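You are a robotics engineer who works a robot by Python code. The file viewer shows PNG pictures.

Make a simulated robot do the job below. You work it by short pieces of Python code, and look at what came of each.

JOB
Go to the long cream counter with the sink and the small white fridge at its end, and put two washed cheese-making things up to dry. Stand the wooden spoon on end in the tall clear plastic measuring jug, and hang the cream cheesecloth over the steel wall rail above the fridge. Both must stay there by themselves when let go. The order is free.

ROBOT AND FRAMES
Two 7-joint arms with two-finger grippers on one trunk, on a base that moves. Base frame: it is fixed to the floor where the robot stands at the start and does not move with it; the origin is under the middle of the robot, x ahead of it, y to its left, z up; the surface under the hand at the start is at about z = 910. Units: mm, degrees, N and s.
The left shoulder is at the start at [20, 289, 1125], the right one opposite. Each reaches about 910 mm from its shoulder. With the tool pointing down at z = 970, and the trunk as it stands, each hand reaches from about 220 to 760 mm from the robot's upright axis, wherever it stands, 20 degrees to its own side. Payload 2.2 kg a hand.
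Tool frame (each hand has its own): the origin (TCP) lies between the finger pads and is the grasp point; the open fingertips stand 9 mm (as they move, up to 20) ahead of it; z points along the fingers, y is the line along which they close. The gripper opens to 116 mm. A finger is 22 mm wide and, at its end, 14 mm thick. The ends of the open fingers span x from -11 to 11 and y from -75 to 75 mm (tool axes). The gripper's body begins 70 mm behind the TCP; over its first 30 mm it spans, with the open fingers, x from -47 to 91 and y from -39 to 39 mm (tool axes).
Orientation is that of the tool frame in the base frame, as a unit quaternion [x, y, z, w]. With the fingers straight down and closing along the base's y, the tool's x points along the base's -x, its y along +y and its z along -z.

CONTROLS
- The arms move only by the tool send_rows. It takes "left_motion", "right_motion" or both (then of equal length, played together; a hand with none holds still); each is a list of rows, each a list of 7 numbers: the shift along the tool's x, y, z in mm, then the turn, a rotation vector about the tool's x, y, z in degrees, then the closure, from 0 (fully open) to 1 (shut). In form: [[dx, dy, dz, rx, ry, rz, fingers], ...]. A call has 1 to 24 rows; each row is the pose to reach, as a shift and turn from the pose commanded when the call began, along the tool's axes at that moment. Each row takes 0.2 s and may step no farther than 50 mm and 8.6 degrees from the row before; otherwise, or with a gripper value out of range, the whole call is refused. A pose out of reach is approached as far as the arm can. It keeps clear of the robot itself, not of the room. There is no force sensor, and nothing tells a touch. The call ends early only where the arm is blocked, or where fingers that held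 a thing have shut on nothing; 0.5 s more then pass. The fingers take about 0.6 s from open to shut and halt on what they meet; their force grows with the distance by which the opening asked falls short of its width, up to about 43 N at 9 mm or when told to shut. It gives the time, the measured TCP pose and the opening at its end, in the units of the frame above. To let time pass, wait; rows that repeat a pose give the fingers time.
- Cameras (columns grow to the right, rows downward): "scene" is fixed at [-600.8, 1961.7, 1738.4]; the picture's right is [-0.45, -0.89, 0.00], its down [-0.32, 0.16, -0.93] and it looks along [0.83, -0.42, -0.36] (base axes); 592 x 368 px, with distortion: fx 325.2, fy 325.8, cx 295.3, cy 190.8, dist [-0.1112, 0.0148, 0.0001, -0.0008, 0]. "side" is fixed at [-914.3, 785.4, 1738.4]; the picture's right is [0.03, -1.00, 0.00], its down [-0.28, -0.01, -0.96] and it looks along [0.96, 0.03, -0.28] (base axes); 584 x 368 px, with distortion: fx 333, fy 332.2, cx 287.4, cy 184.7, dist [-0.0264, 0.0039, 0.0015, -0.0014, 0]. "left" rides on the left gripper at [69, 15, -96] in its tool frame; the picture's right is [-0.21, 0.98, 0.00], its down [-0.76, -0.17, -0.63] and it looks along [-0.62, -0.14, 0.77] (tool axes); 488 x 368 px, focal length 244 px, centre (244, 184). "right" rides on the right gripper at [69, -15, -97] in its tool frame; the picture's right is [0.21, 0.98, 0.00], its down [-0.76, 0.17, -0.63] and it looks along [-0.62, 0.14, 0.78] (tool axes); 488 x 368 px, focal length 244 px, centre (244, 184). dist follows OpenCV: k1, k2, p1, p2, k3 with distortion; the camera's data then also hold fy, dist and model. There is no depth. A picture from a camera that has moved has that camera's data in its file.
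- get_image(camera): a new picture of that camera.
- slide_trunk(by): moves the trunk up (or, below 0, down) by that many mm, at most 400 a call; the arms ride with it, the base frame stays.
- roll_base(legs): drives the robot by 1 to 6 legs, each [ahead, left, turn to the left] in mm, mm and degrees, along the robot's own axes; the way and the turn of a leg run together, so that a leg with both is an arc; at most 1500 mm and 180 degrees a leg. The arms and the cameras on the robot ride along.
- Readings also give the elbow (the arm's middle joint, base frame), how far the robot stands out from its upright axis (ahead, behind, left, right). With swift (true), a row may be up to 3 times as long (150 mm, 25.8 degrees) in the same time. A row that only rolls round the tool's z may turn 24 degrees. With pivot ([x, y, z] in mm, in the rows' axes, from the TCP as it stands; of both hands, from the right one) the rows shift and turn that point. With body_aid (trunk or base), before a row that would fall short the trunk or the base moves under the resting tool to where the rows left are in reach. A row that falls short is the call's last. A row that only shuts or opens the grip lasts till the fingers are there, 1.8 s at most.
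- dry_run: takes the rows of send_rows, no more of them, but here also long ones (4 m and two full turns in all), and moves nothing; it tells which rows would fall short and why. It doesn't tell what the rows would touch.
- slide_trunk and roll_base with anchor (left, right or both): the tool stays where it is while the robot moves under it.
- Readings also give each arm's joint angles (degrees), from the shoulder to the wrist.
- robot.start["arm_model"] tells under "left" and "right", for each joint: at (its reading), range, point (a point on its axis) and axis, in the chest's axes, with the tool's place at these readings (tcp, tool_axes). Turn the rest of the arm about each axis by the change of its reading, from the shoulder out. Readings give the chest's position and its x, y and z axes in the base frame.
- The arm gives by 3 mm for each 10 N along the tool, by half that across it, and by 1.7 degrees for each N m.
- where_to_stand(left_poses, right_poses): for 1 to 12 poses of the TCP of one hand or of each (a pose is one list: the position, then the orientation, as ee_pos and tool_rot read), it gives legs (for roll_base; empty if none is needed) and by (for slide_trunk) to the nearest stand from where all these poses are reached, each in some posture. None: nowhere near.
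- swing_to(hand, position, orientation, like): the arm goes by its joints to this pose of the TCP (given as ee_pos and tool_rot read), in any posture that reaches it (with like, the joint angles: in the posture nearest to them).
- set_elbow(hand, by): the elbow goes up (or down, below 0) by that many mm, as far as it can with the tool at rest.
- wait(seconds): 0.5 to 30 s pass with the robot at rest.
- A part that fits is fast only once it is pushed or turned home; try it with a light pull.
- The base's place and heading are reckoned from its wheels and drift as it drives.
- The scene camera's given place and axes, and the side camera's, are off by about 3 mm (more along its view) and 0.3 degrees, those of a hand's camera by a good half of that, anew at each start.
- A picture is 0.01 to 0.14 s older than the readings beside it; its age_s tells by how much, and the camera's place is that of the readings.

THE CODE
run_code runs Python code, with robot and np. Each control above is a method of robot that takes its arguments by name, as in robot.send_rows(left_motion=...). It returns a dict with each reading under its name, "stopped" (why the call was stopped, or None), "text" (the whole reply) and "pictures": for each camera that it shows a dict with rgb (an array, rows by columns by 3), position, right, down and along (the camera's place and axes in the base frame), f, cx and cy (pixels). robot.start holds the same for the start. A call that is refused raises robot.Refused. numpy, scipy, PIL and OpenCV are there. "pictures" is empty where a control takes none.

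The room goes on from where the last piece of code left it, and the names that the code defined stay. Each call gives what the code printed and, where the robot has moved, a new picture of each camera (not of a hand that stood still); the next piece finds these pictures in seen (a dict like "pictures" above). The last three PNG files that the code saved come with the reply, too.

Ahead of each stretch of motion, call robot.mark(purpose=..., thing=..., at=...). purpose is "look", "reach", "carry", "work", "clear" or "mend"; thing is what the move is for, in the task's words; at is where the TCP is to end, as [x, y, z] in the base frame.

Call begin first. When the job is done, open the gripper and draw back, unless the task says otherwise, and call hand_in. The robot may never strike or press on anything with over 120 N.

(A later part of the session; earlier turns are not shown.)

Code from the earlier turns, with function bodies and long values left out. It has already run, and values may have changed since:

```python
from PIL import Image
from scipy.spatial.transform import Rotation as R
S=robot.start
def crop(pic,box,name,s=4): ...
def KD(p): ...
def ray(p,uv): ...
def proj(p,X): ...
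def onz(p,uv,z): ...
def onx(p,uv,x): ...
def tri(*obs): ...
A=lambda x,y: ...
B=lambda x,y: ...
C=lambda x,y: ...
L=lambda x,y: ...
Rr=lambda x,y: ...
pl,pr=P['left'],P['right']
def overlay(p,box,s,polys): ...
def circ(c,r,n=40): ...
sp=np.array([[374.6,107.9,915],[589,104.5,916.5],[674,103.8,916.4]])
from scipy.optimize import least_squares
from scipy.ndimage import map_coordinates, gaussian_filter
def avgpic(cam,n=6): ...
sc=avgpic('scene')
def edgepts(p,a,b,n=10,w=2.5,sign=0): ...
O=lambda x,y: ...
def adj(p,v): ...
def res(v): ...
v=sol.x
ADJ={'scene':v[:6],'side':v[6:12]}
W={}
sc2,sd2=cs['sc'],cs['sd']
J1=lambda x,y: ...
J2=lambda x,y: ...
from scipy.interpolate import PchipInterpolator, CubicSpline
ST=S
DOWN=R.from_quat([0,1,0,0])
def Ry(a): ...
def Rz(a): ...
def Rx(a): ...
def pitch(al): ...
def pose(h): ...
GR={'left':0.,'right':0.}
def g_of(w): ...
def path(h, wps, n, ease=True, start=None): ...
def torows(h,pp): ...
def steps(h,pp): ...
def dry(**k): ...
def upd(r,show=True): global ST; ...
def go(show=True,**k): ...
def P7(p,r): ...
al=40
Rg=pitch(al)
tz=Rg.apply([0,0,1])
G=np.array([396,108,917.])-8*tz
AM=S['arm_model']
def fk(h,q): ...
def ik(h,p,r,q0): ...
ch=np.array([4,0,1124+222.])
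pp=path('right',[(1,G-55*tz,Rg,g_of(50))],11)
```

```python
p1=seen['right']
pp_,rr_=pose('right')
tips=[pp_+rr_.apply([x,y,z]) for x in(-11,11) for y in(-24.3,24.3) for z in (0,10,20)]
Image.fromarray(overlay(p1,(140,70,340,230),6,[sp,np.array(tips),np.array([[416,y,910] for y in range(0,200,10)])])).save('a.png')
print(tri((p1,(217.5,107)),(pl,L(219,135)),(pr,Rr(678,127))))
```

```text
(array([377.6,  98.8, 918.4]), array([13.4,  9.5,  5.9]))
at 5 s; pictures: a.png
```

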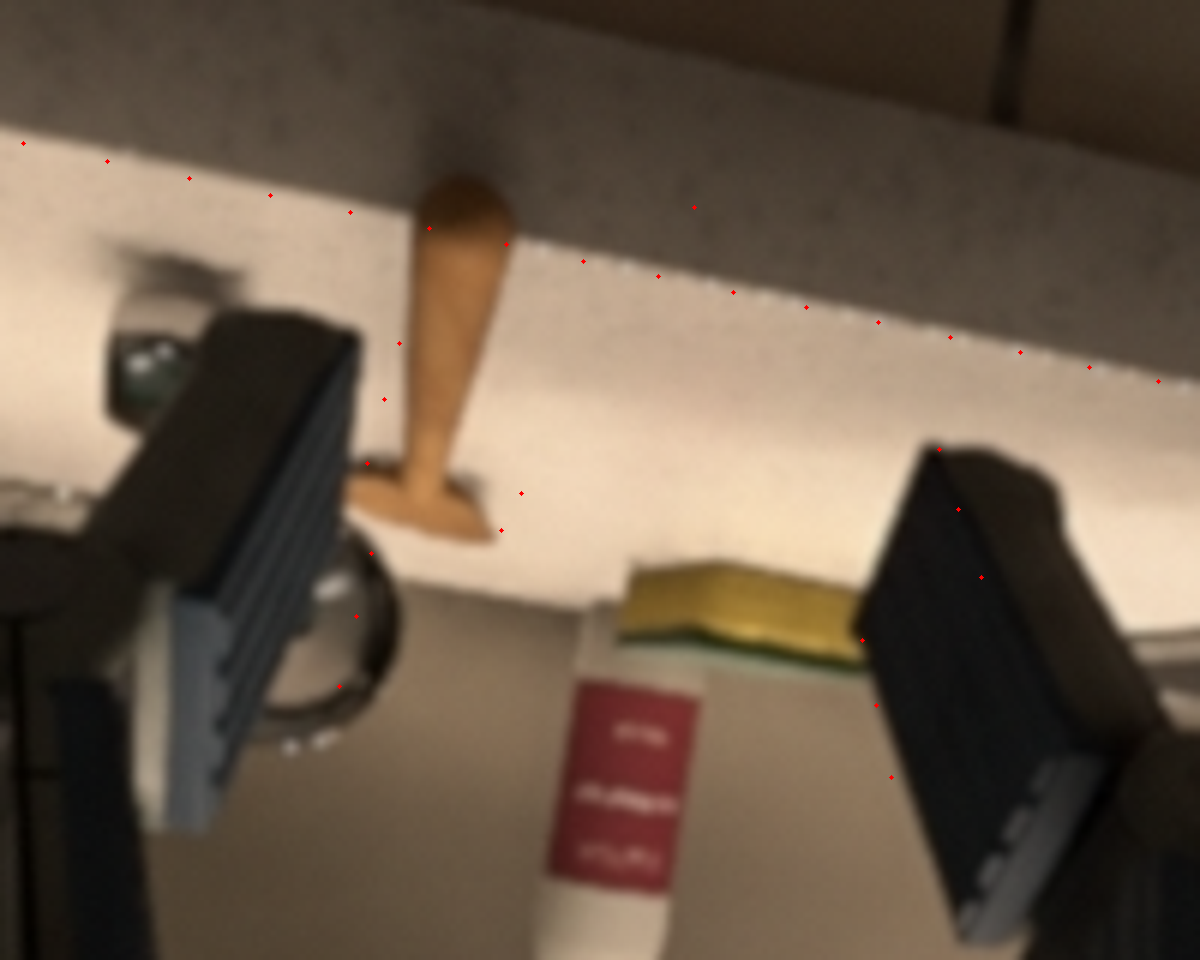

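```python
r=robot.get_image(camera='left'); l1=r['pictures']['left']
r=robot.get_image(camera='right'); p1b=r['pictures']['right']; print(r['text'])
print({a:b for a,b in p1.items() if a!='rgb'});print({a:b for a,b in p1b.items() if a!='rgb'});print({a:b for a,b in l1.items() if a!='rgb'})
ex=np.array([[459.9,42.3,926.1],[713.7,39,910.6]])
Image.fromarray(overlay(l1,(0,0,488,368),3,[sp,ex,np.array(tips)])).save('a.png')
Image.fromarray(overlay(p1b,(0,0,488,368),3,[sp,ex])).save('b.png')
Image.fromarray(overlay(pl,(0,0,488,368),3,[sp,ex])).save('c.png')
```

```text
taken
{'position': array([227.8,  89.2, 967.9]), 'right': array([-0.1,  1. , -0.2]), 'down': array([0. , 0.2, 1. ]), 'along': array([ 1. ,  0.1, -0. ]), 'f': 244.3, 'cx': 244.0, 'cy': 184.0, 'age_s': 0.085}
{'position': array([227.8,  89.2, 967.9]), 'right': array([-0.1,  1. , -0.2]), 'down': array([0. , 0.2, 1. ]), 'along': array([ 1. ,  0.1, -0. ]), 'f': 244.3, 'cx': 244.0, 'cy': 184.0, 'age_s': 0.085}
{'position': array([ 343.9,  300.4, 1237.8]), 'right': array([ 0.2,  1. , -0. ]), 'down': array([ 0.8, -0.2,  0.6]), 'along': array([ 0.6, -0.1, -0.8]), 'f': 244.3, 'cx': 244.0, 'cy': 184.0, 'age_s': 0.088}
at 5 s; pictures: a.png, b.png, c.png
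```

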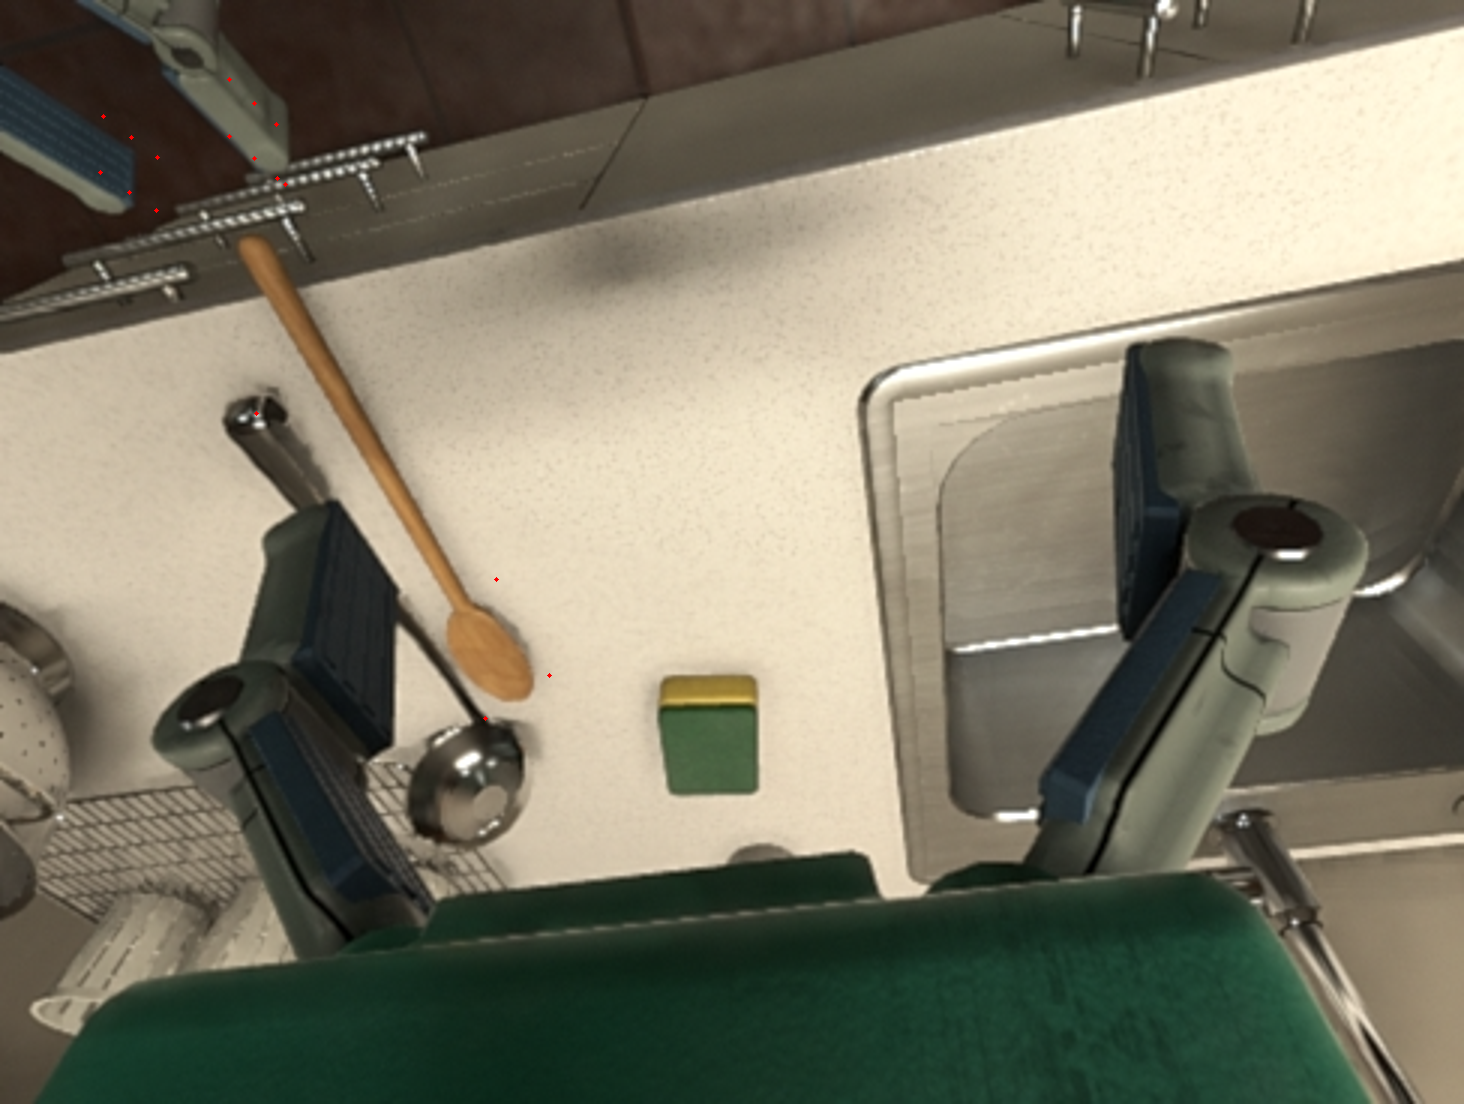

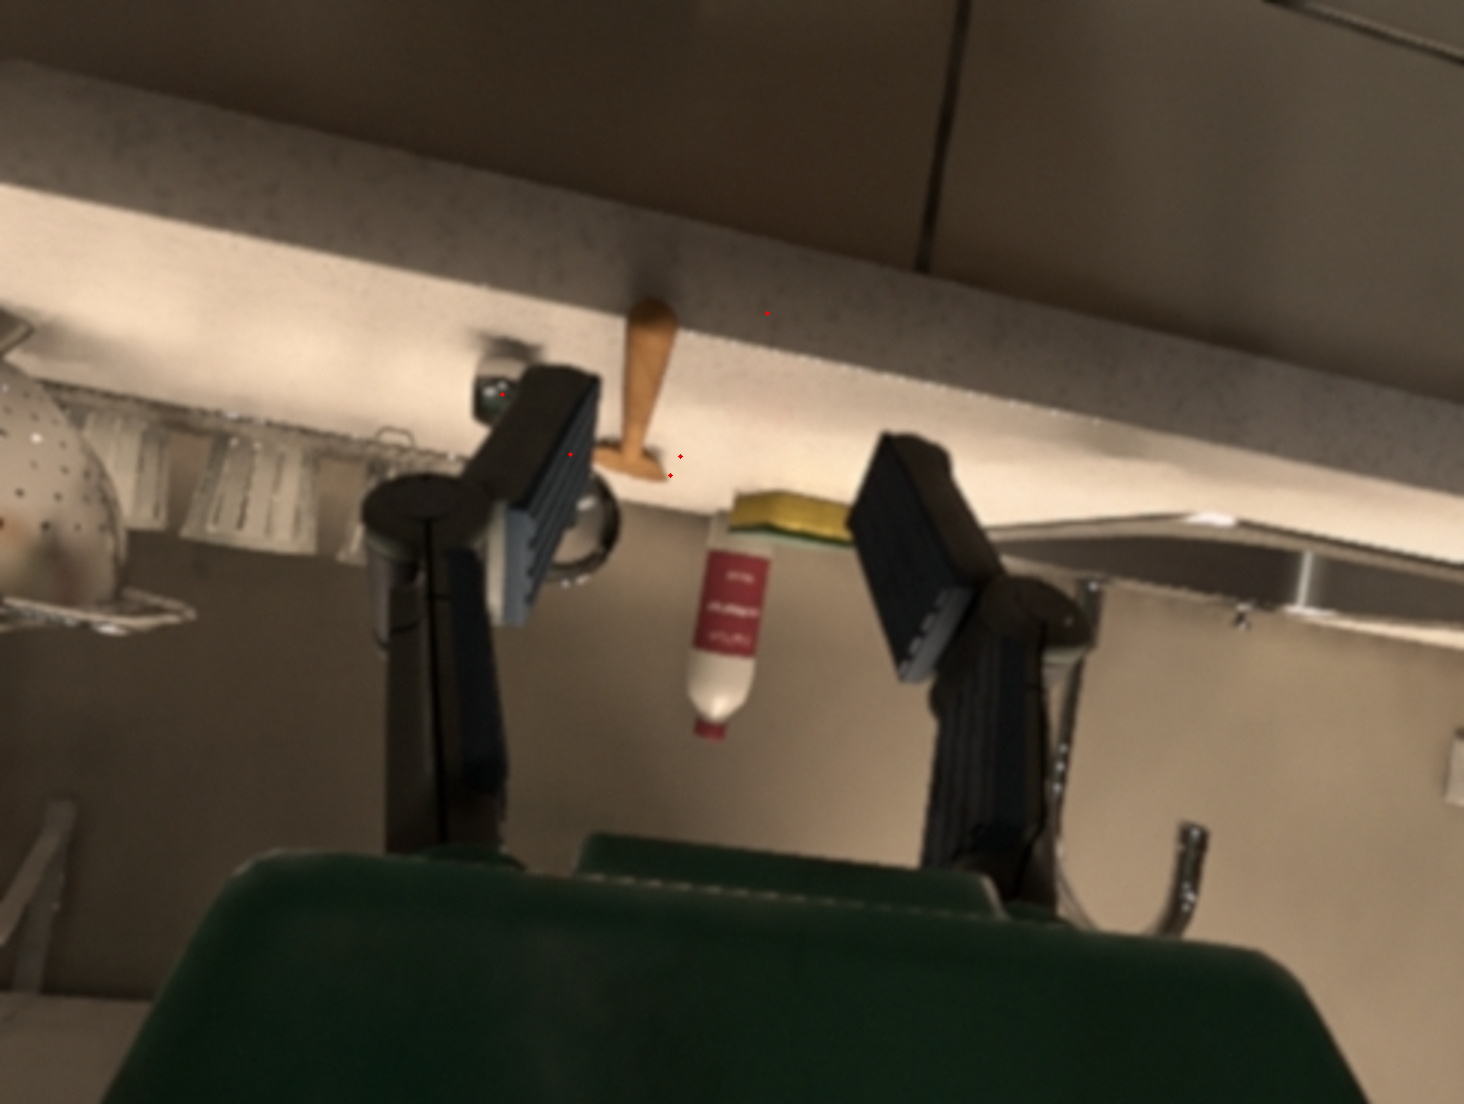

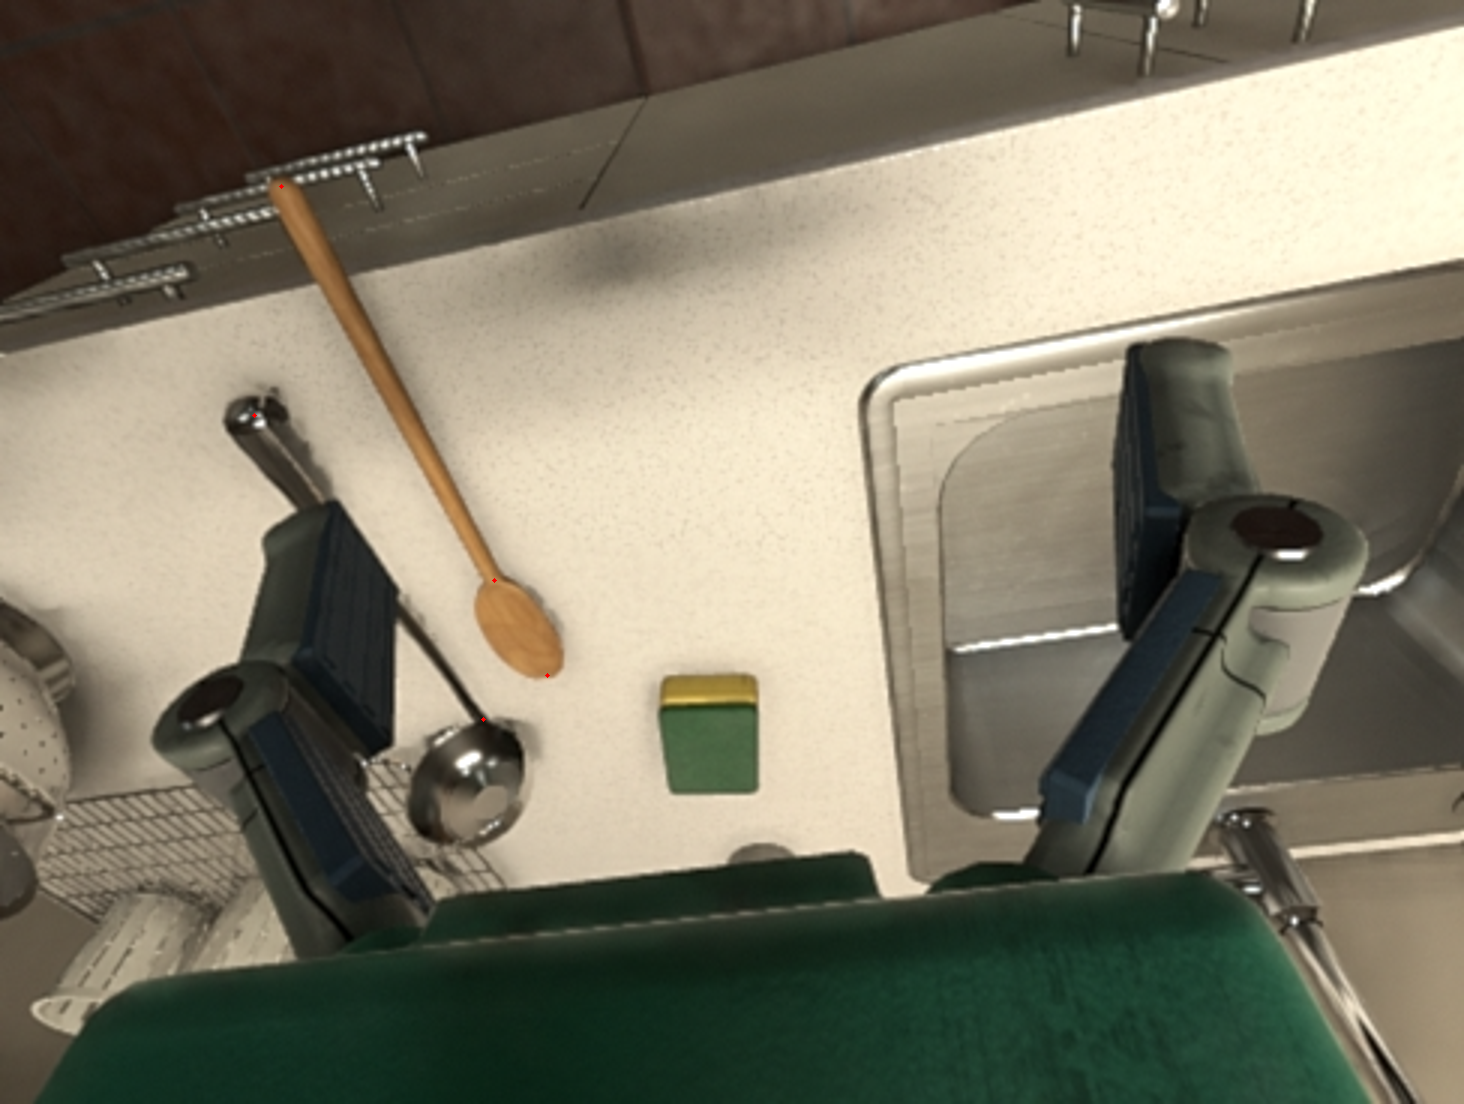

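```python
T3=lambda x,y:(x/3-.5,y/3-.5)
print('end',tri((l1,T3(250,238)),(p1b,T3(652,320))),onz(l1,T3(250,238),917))
print('neck',tri((l1,T3(464,607)),(p1b,T3(634,452))))
print('tip',onz(l1,T3(520,699),917))
l2=robot.get_image(camera='left')['pictures']['left']
print('diff',np.abs(gaussian_filter(l2['rgb'].astype(float)-l1['rgb'],(1,1,0))).max())
s1=avgpic('scene',3)
d=np.abs(s1['rgb'].astype(float)-sc['rgb']).max(2)
Image.fromarray(np.clip(d*6,0,255).astype(np.uint8)).resize((1184,736)).save('a.png')
crop(l2,(50,55,150,135),'b.png',10)
```

```text
end (array([389.3,  84. , 917.1]), array([1.1, 1.1])) [389.6  82.6 917. ]
neck (array([603.3,  79.7, 917.7]), array([2.1, 2.1]))
tip [691.9  76.  917. ]
diff 2.924026258236017
at 5 s; pictures: a.png, b.png
```

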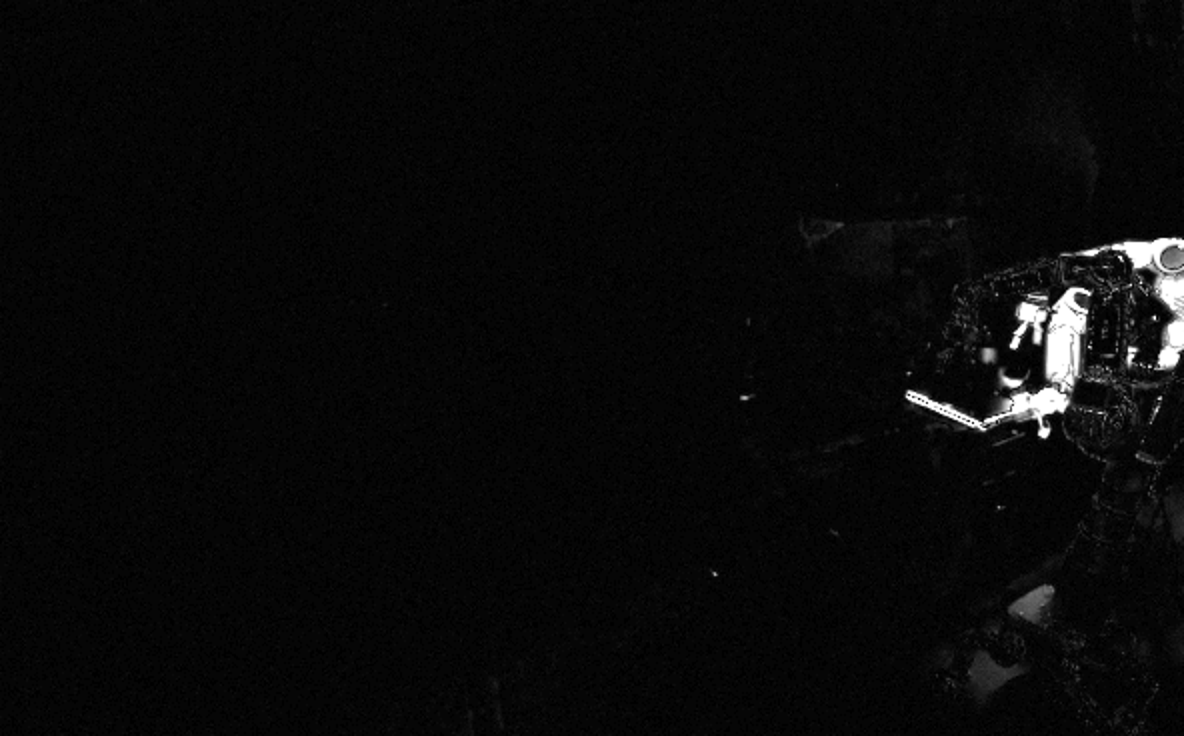

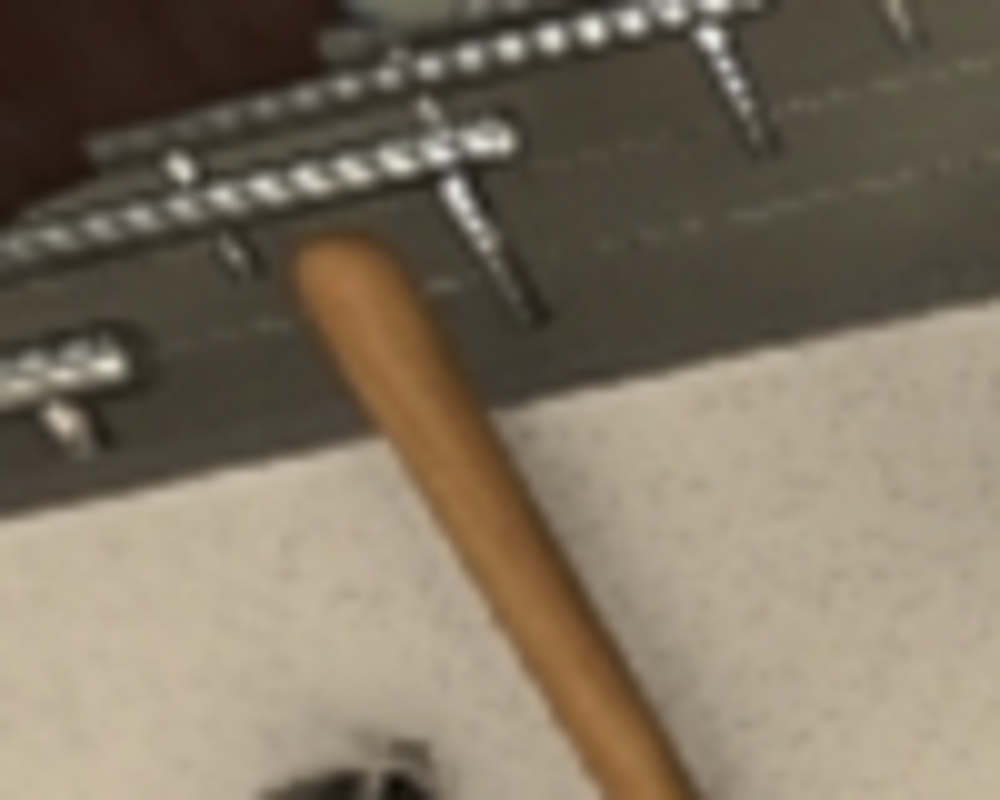

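```python
Rg=Rz(-1.2)*pitch(40); tz=Rg.apply([0,0,1]); G=np.array([395.5,84,922.])
robot.mark(purpose='reach',thing='wooden spoon',at=list(map(float,G)))
pp=path('right',[(.55,G-30*tz,Rg,g_of(50)),(1,G,Rg,g_of(50))],5)
dry(right=pp)
r=go(right=pp)
crop(robot.get_image(camera='left')['pictures']['left'],(20,25,170,145),'b.png',7)
```

```text
right max step (np.float64(17.22770907092084), np.float64(0.563447535082172))
every row is in reach
time: 6.2
left_ee_pos: [413.1, 286.3, 1140.8]
left_tool_rot: [0.0, 1.0, -0.001, 0.0]
left_gripper_width: 114.1
left_joint angles: [170.1, -19.4, -15.1, 110.7, 23.3, -66.0, -22.3]
left_elbow: [111.1, 171.6, 1463.4]
right_ee_pos: [395.6, 85.1, 920.9]
right_tool_rot: [0.009, 0.908, -0.004, 0.42]
right_gripper_width: 48.6
right_joint angles: [115.4, -15.5, 64.2, 113.6, -118.6, -84.0, 136.9]
right_elbow: [334.4, -168.4, 1260.6]
right joints allow a turn about the tool's z of: [60.0, -40.0]
trunk travel left (down, up): [-268.0, 222.0]
robot x, y, heading: [-1.8, -1.8, 0.0]
stands out: [465.0, 275.0, 363.0, 358.0]
chest position: [4.0, 1.5, 1125.2]
chest axes: [[1.0, 0.0, -0.0034], [0.0, 1.0, -0.0014], [0.0034, 0.0014, 1.0]]
at 6 s; pictures: scene, right, side, b.png
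```

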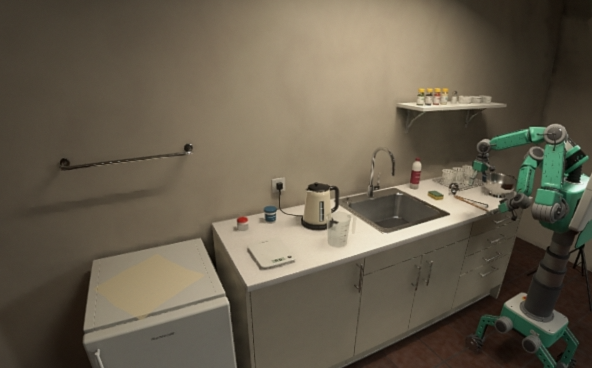

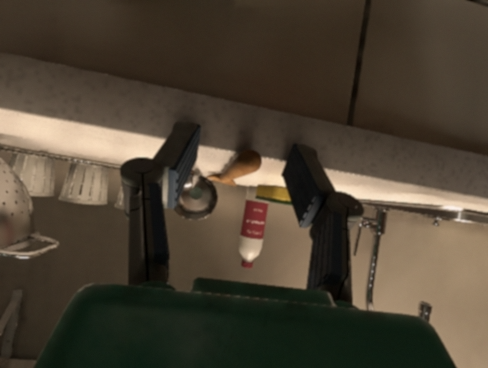

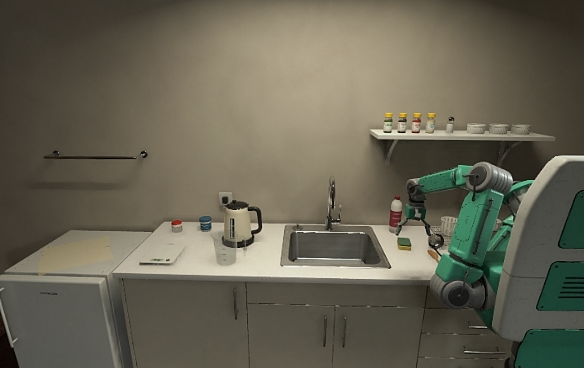

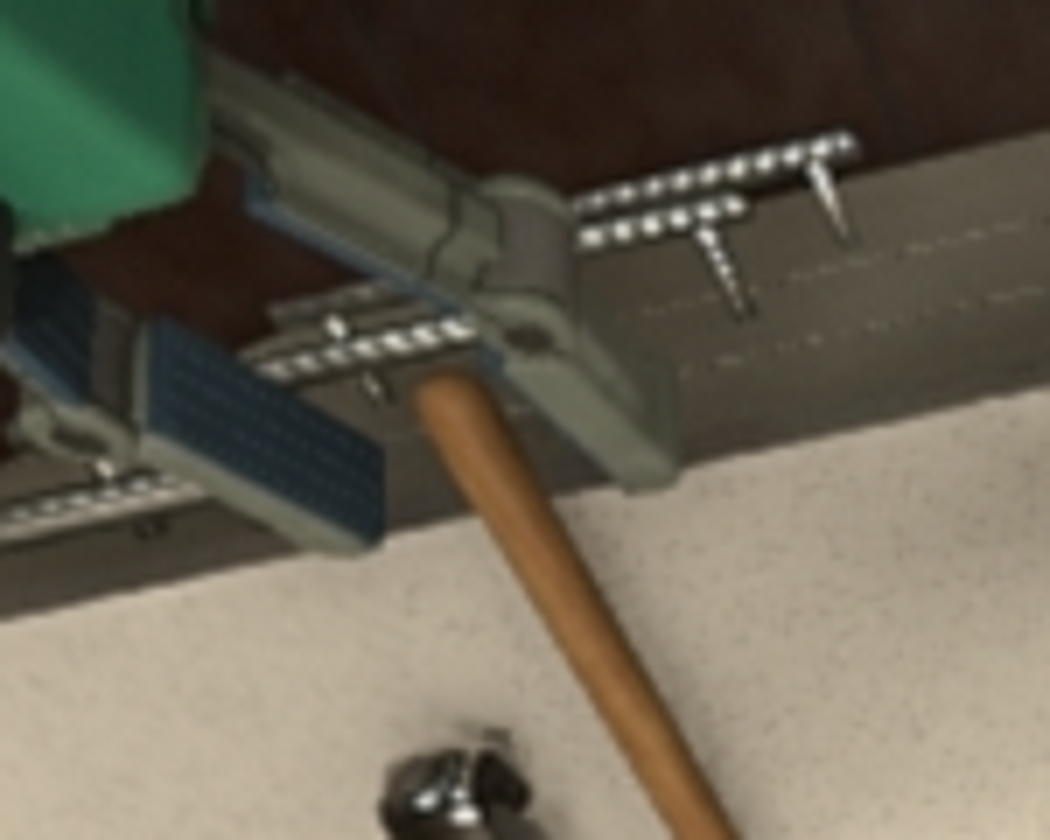

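```python
r=upd(robot.send_rows(right_motion=[[0,0,0,0,0,0,1]]),False); GR['right']=1.
print(r['right_gripper_width'],r['right_ee_pos'],r['stopped'])
pg,rg=pose('right')
if 9<r['right_gripper_width']<18:
    tgt=[420.,20.,1140.]
    robot.mark(purpose='carry',thing='wooden spoon',at=tgt)
    pp=path('right',[(.3,pg+[0,0,70],rg,1),(1,tgt,pitch(55),1)],9)
    print(steps('right',pp))
    r=go(right=pp)
    l3=robot.get_image(camera='left')['pictures']['left'];crop(l3,(0,0,488,368),'b.png',2)
```

```text
11.2 [395.8, 83.9, 921.9] None
(np.float64(33.77109890389493), np.float64(3.5296808794322825))
time: 10.3
left_ee_pos: [413.0, 285.6, 1141.1]
left_tool_rot: [0.0, 1.0, -0.001, 0.0]
left_gripper_width: 114.1
left_joint angles: [170.1, -19.4, -15.1, 110.7, 23.3, -66.1, -22.4]
left_elbow: [111.1, 171.6, 1463.4]
right_ee_pos: [418.2, 21.9, 1138.4]
right_tool_rot: [0.003, 0.953, 0.002, 0.303]
right_gripper_width: 11.1
right_joint angles: [128.3, 9.1, 86.1, 110.1, -88.6, -85.6, 101.3]
right_elbow: [305.4, -317.3, 1350.2]
right joints allow a turn about the tool's z of: [70.0, -270.0]
trunk travel left (down, up): [-268.0, 222.0]
robot x, y, heading: [-1.8, -1.8, 0.0]
stands out: [465.0, 275.0, 362.0, 376.0]
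chest position: [3.7, 0.8, 1124.4]
chest axes: [[1.0, 0.0, -0.0033], [0.0, 1.0, -0.0004], [0.0033, 0.0004, 1.0]]
at 10 s; pictures: scene, right, side, b.png
```

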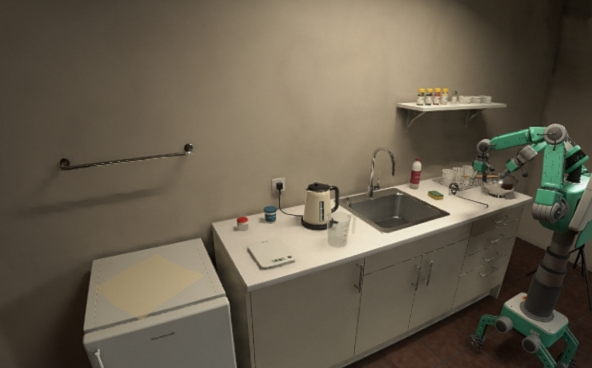

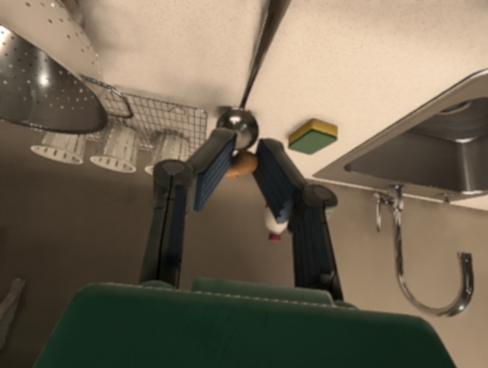

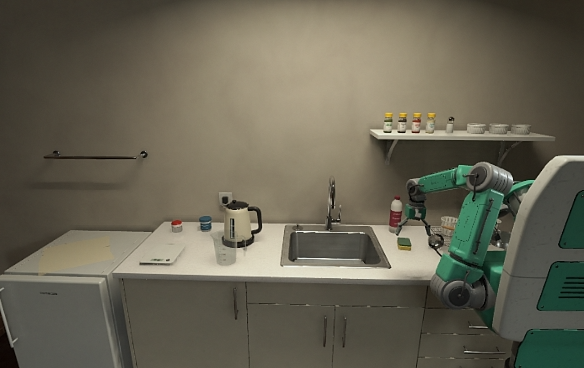

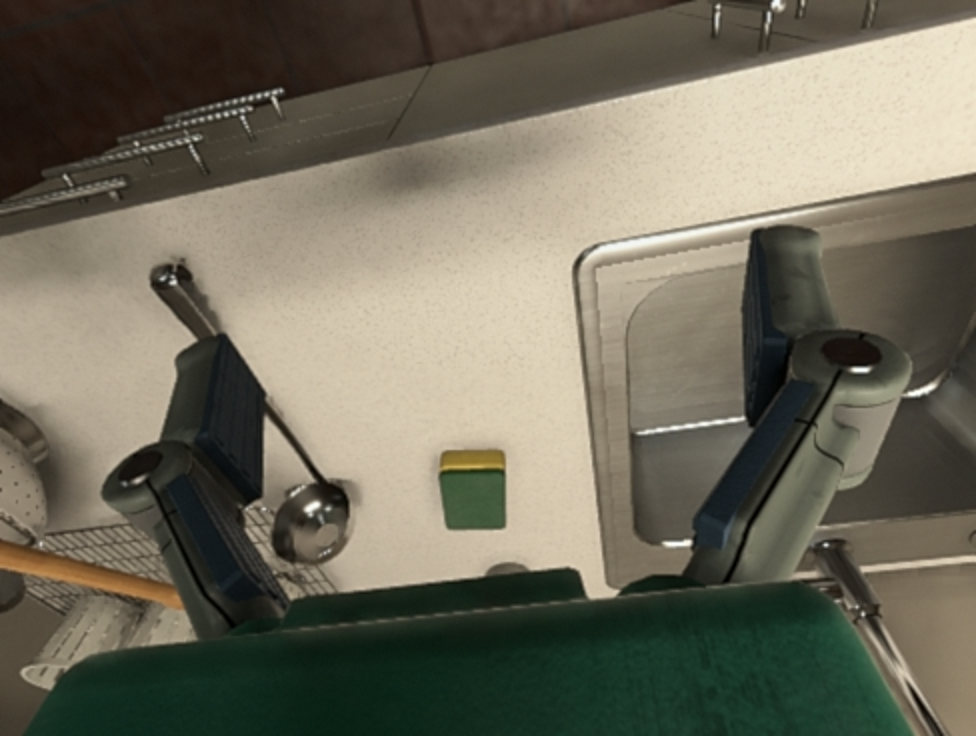

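```python
tipT=rg.inv().apply(np.array([690,77.5,917])-pg); endT=rg.inv().apply(np.array([389,84,917])-pg)
print(tipT,endT)
def spoon(n=12,ps=None):
    p,r_=ps or pose('right'); return p+r_.apply(np.linspace(endT,tipT,n))
print(spoon(2))
O1=lambda x,y:(200+x/4-.5,130+y/4-.5)
print('tap spout',tri((sc2,O1(772,181)),(sd2,O(932,193)),(seen['right'],(465,253))),'top',tri((sc2,O1(732,72)),(sd2,O(927,65))))
def fx(name,p=None): return adj(p or seen[name],ADJ[name])
Image.fromarray(overlay(l3,(0,200,244,368),4,[spoon()])).save('a.png')
```

```text
[-186.8   -1.7  227.4] [ 8.1 -0.  -2. ]
[[ 410.4   21.9 1135.3]
 [ 702.    19.4 1060.6]]
tap spout (array([ 782.7,  588.2, 1116.7]), array([0.7, 0.8, 0.4])) top (array([ 890.1,  591. , 1265. ]), array([2.2, 2.2]))
at 10 s; pictures: a.png
```

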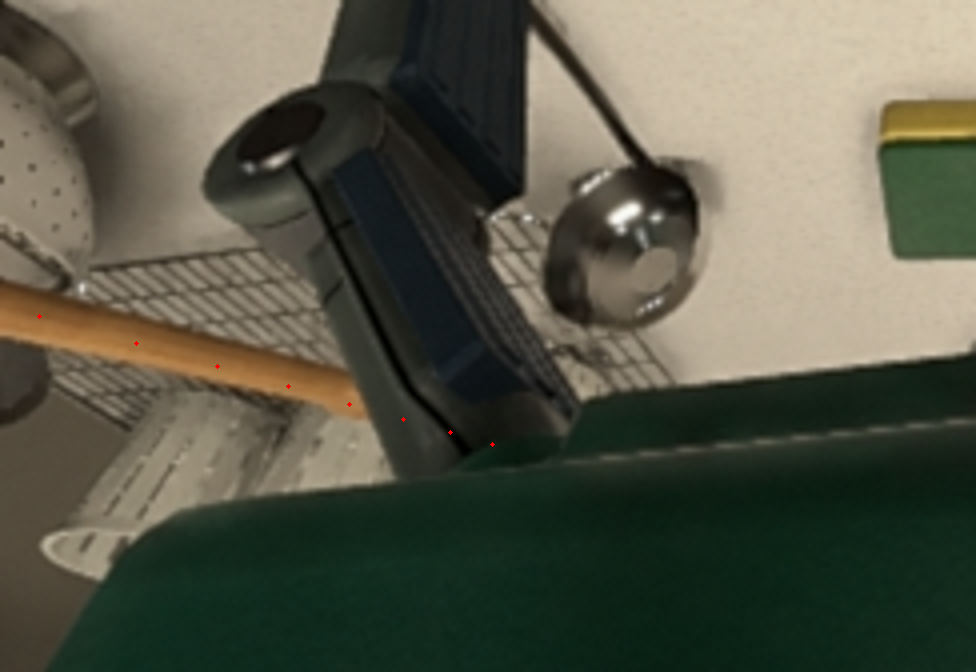

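```python
robot.mark(purpose='carry',thing='wooden spoon',at=[428.,1312.,1355.])
r=upd(robot.slide_trunk(by=218))
r=upd(robot.roll_base(legs=[[10,1290,0]]))
```

```text
time: 13.5
left_ee_pos: [414.4, 285.9, 1359.3]
left_tool_rot: [0.0, 1.0, -0.001, 0.0]
left_gripper_width: 114.1
left_joint angles: [170.1, -19.4, -15.0, 110.9, 23.3, -65.9, -22.3]
left_elbow: [109.5, 176.8, 1678.9]
right_ee_pos: [419.0, 21.0, 1356.0]
right_tool_rot: [0.003, 0.953, 0.002, 0.302]
right_gripper_width: 11.1
right_joint angles: [127.9, 9.0, 86.3, 110.2, -88.9, -85.9, 101.4]
right_elbow: [306.5, -315.6, 1564.7]
trunk travel left (down, up): [-486.0, 4.0]
robot x, y, heading: [-1.8, -1.8, 0.0]
stands out: [466.0, 275.0, 362.0, 376.0]
chest position: [3.7, 0.7, 1342.1]
chest axes: [[1.0, 0.0, -0.0034], [0.0, 1.0, -0.0005], [0.0034, 0.0005, 1.0]]
time: 20.6
left_ee_pos: [419.7, 1554.2, 1358.5]
left_tool_rot: [-0.003, 1.0, -0.001, 0.0]
left_gripper_width: 114.1
left_joint angles: [170.2, -19.3, -15.0, 110.8, 23.2, -66.0, -22.3]
left_elbow: [114.3, 1442.7, 1677.9]
right_ee_pos: [426.9, 1290.5, 1356.8]
right_tool_rot: [0.001, 0.953, 0.001, 0.302]
right_gripper_width: 11.1
right_joint angles: [127.9, 9.0, 86.4, 109.9, -88.7, -86.0, 101.1]
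right_elbow: [315.9, 953.9, 1566.9]
trunk travel left (down, up): [-486.0, 4.0]
robot x, y, heading: [5.9, 1267.0, 0.1]
stands out: [466.0, 277.0, 362.0, 375.0]
chest position: [12.0, 1267.4, 1343.6]
chest axes: [[1.0, 0.0044, -0.0034], [-0.0044, 1.0, -0.0006], [0.0034, 0.0007, 1.0]]
at 21 s; pictures: scene, right, left, side
```

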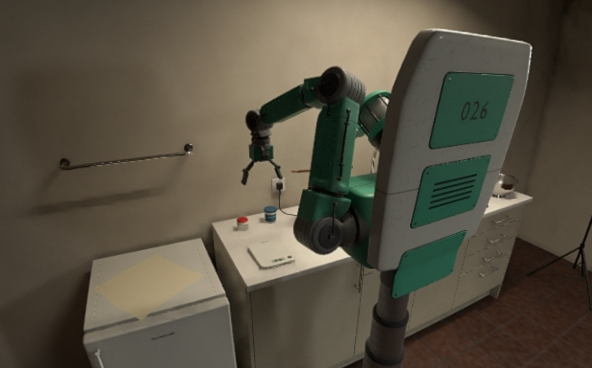

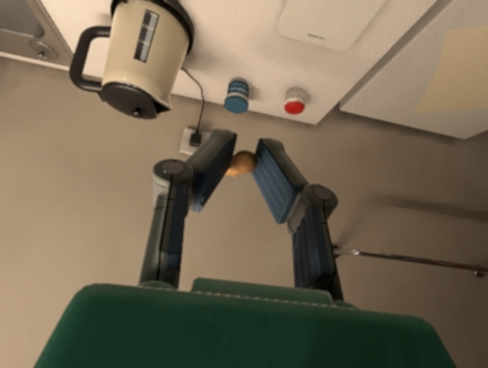

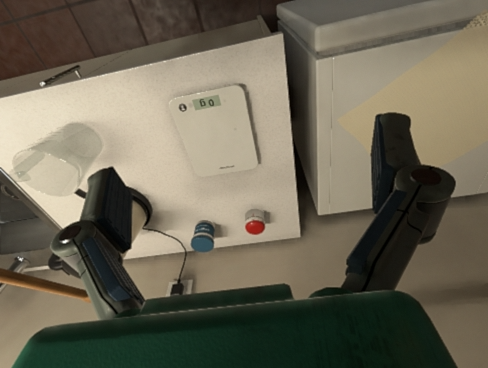

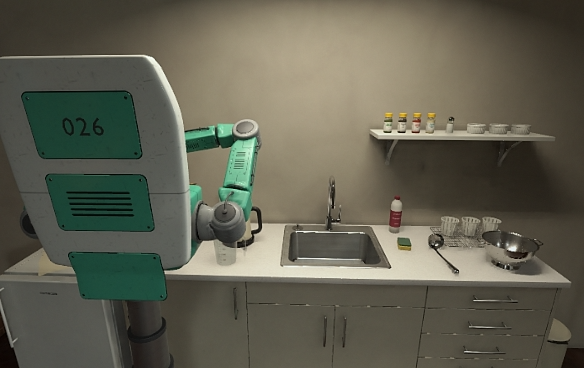

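```python
l4,r4=avgpic('left',3),avgpic('right',3)
Z=Rz(v[31]); corners=Z.apply([[415,1652.4,909.4],[1042,1652.4,909.4]])
known=np.array([W[k] for k in('railL','railR','mL','mR','far','R','near','L','red','knob')]+list(corners))
jug=[circ((558,1132,910),47),circ((558,1132,1054),56)]
Image.fromarray(overlay(l4,(0,0,488,300),3,[known,spoon()]+jug)).save('a.png')
Image.fromarray(overlay(r4,(0,0,488,300),3,[known]+jug)).save('b.png')
Image.fromarray(overlay(l4,(0,105,125,215),8,jug)).save('c.png')
```

```text
at 21 s; pictures: a.png, b.png, c.png
```

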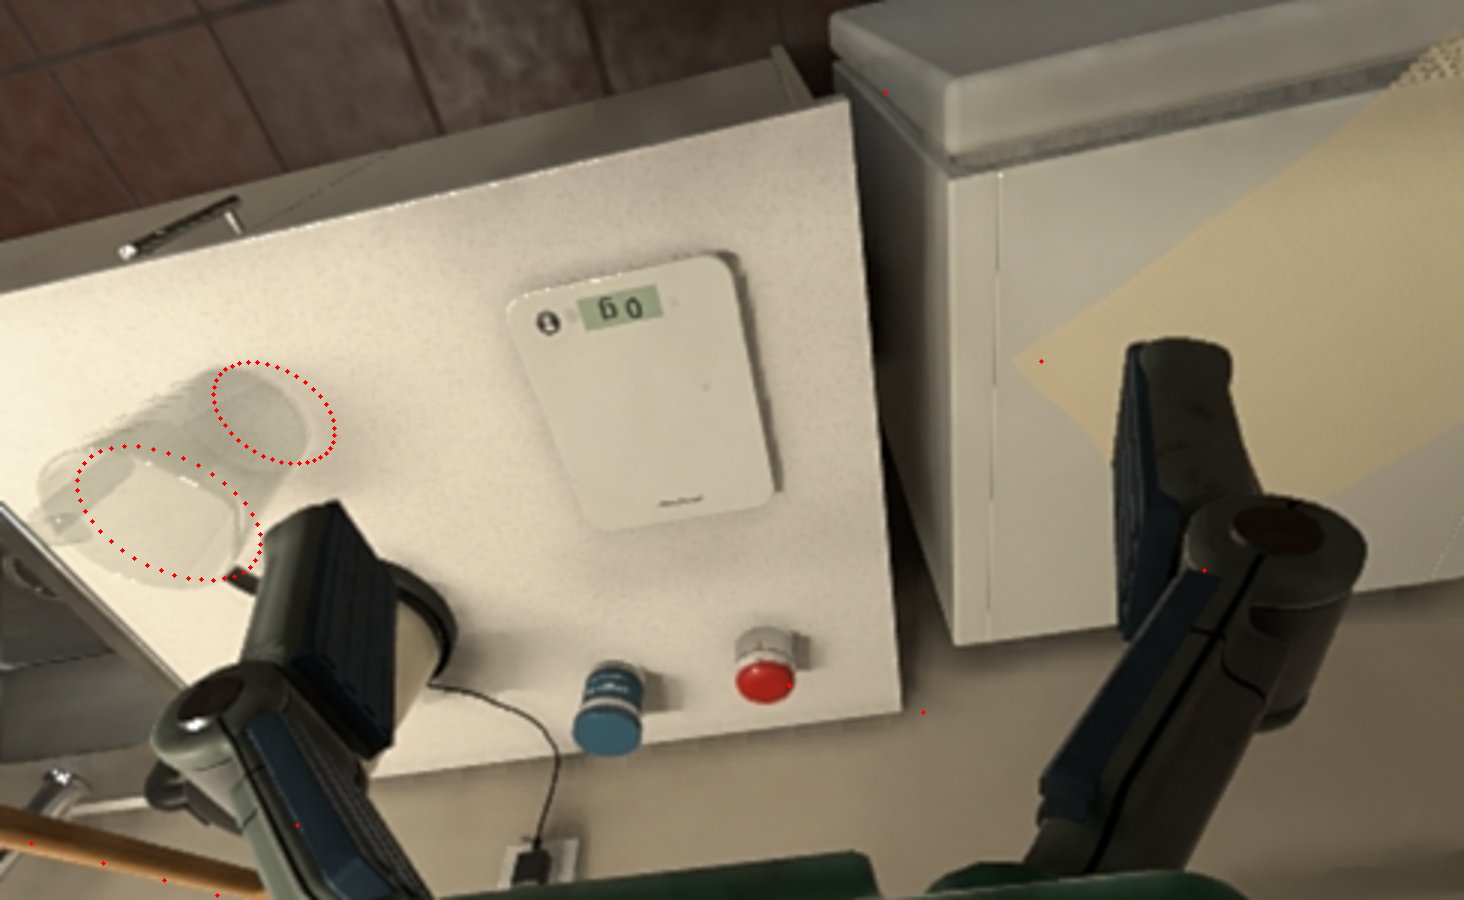

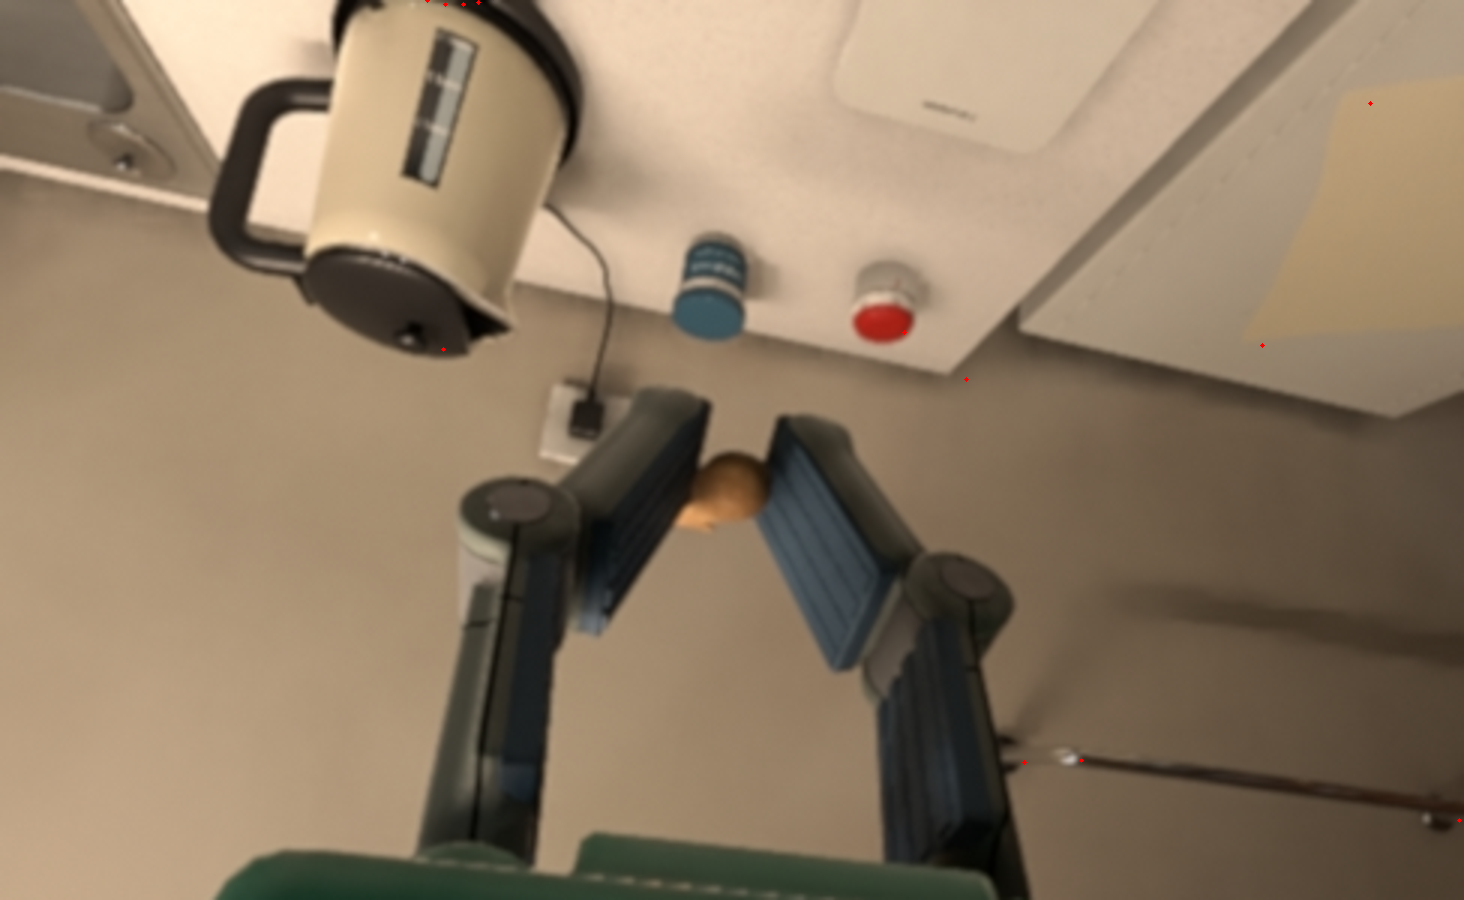

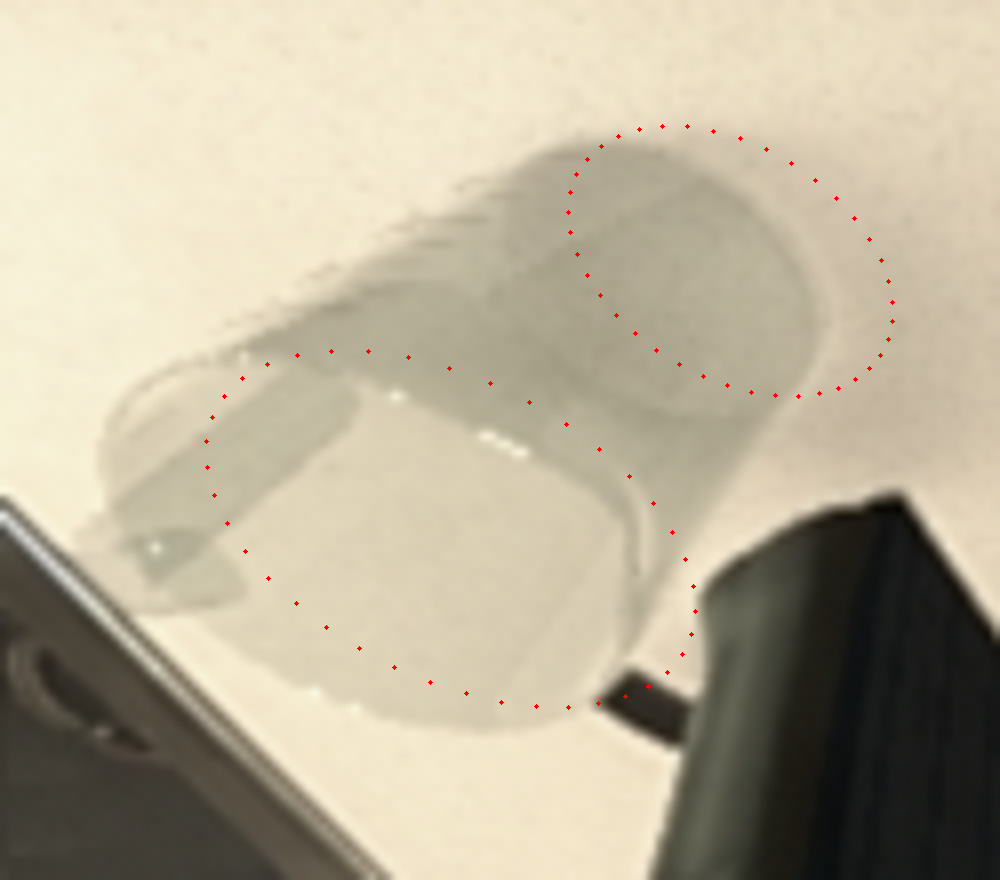

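```python
K8=lambda x,y:(x/8-.5,105+y/8-.5)
bot=[K8(*q) for q in[(600,142),(680,162),(760,215),(815,280),(828,330),(790,400),(720,420),(640,408),(560,360),(505,250)]]
top=[K8(*q) for q in[(100,450),(130,390),(190,362),(300,368),(397,395),(500,442),(590,490),(560,715),(470,730),(360,712),(260,668),(205,630)]]
def fj(w):
    return [np.linalg.norm(onz(l4,u,910)[:2]-w[:2])-w[2] for u in bot]+[np.linalg.norm(onz(l4,u,w[4])[:2]-w[:2])-w[3] for u in top]
s=least_squares(fj,[558,1110,47,56,1054]);print(s.x,s.fun); JG=s.x
print('red',tri((l4,T3(765,682)),(r4,T3(883,324))),W['red'])
print('R',tri((l4,T3(1010,361)),(r4,T3(1343,94))),W['R'])
print('corner',tri((l4,T3(902,710)),(r4,T3(948,374))),corners[1],onz(l4,T3(848,98),909.4),corners[0])
Image.fromarray(overlay(l4,(0,250,125,320),8,[spoon(30)])).save('c.png')
```

```text
[ 560.2 1105.5   48.8   61.1 1051.7] [ 0.9  0.4 -0.6  0.6  0.2 -1.2 -0.4  1.9  1.8 -3.6  0.9  0.6  0.  -2.6
 -2.9 -0.6  6.8 -3.2 -2.1  0.1  1.4  1.6]
red (array([ 910.7, 1478.4,  964.4]), array([1.4, 1.4])) [ 916.8 1503.   966.3]
R (array([ 670. , 1745. ,  852.2]), array([2.4, 2.4])) [ 675.3 1772.8  849.6]
corner (array([1057. , 1615.1,  908.1]), array([1.9, 1.9])) [1061.6 1639.9  909.4] [ 432.7 1623.7  909.4] [ 434.6 1647.3  909.4]
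at 21 s; pictures: c.png
```

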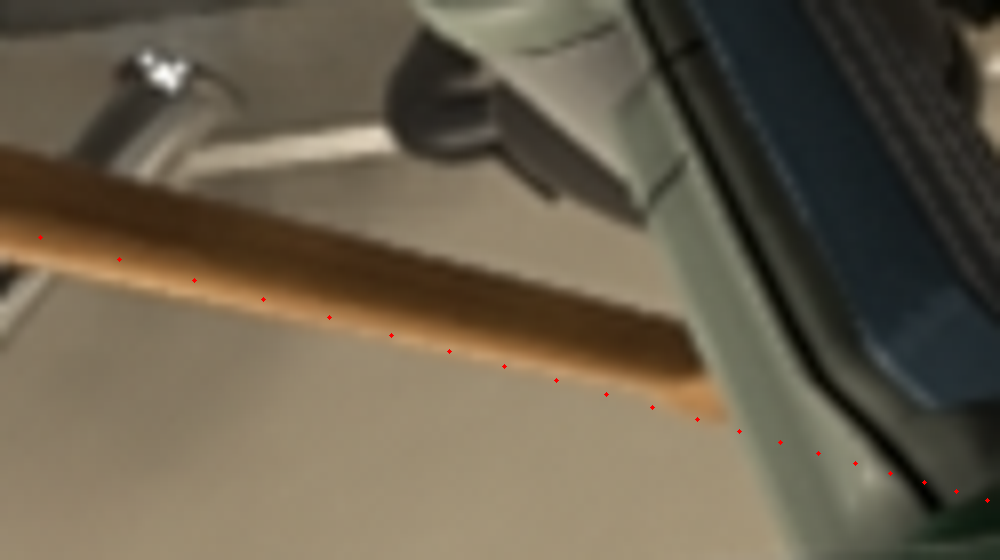

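```python
JC=np.array([558.,1106.])
aeff=37.5; LS=294.
tipT=np.array([-LS*np.sin(np.radians(aeff)),-1.7,LS*np.cos(np.radians(aeff))])
def sp_pose(tip,beta):
    r_=pitch(aeff+90-beta); return np.array(tip,float)-r_.apply(tipT),r_
pe,re=sp_pose([555,1106,1088],14); pf,rf=sp_pose([592,1106,916],29)
print(pe,pf)
dry(right=path('right',[(.6,pe,re,1),(1,pf,rf,1)],20))
pp=path('right',[(1,pe,re,1)],12);print(steps('right',pp))
for p,r_,g in pp: print(p+r_.apply(tipT))
```

```text
[ 483.9 1107.7 1373.3] [ 449.5 1107.7 1173.1]
right max step (np.float64(32.31229037352157), np.float64(7.0938929603481755))
every row is in reach
(np.float64(21.3279515525334), np.float64(6.51074096557791))
[ 705.8 1280.7 1257.5]
[ 702.4 1269.2 1240.8]
[ 696.3 1254.4 1220.3]
[ 686.9 1237.  1197.2]
[ 673.8 1217.7 1173.6]
[ 657.1 1197.4 1151.2]
[ 637.9 1177.2 1131.5]
[ 617.5 1157.8 1115.6]
[ 597.5 1140.4 1103.8]
[ 579.6 1125.6 1095.7]
[ 565.2 1114.  1090.7]
[ 555. 1106. 1088.]
at 21 s; pictures: scene, side
```

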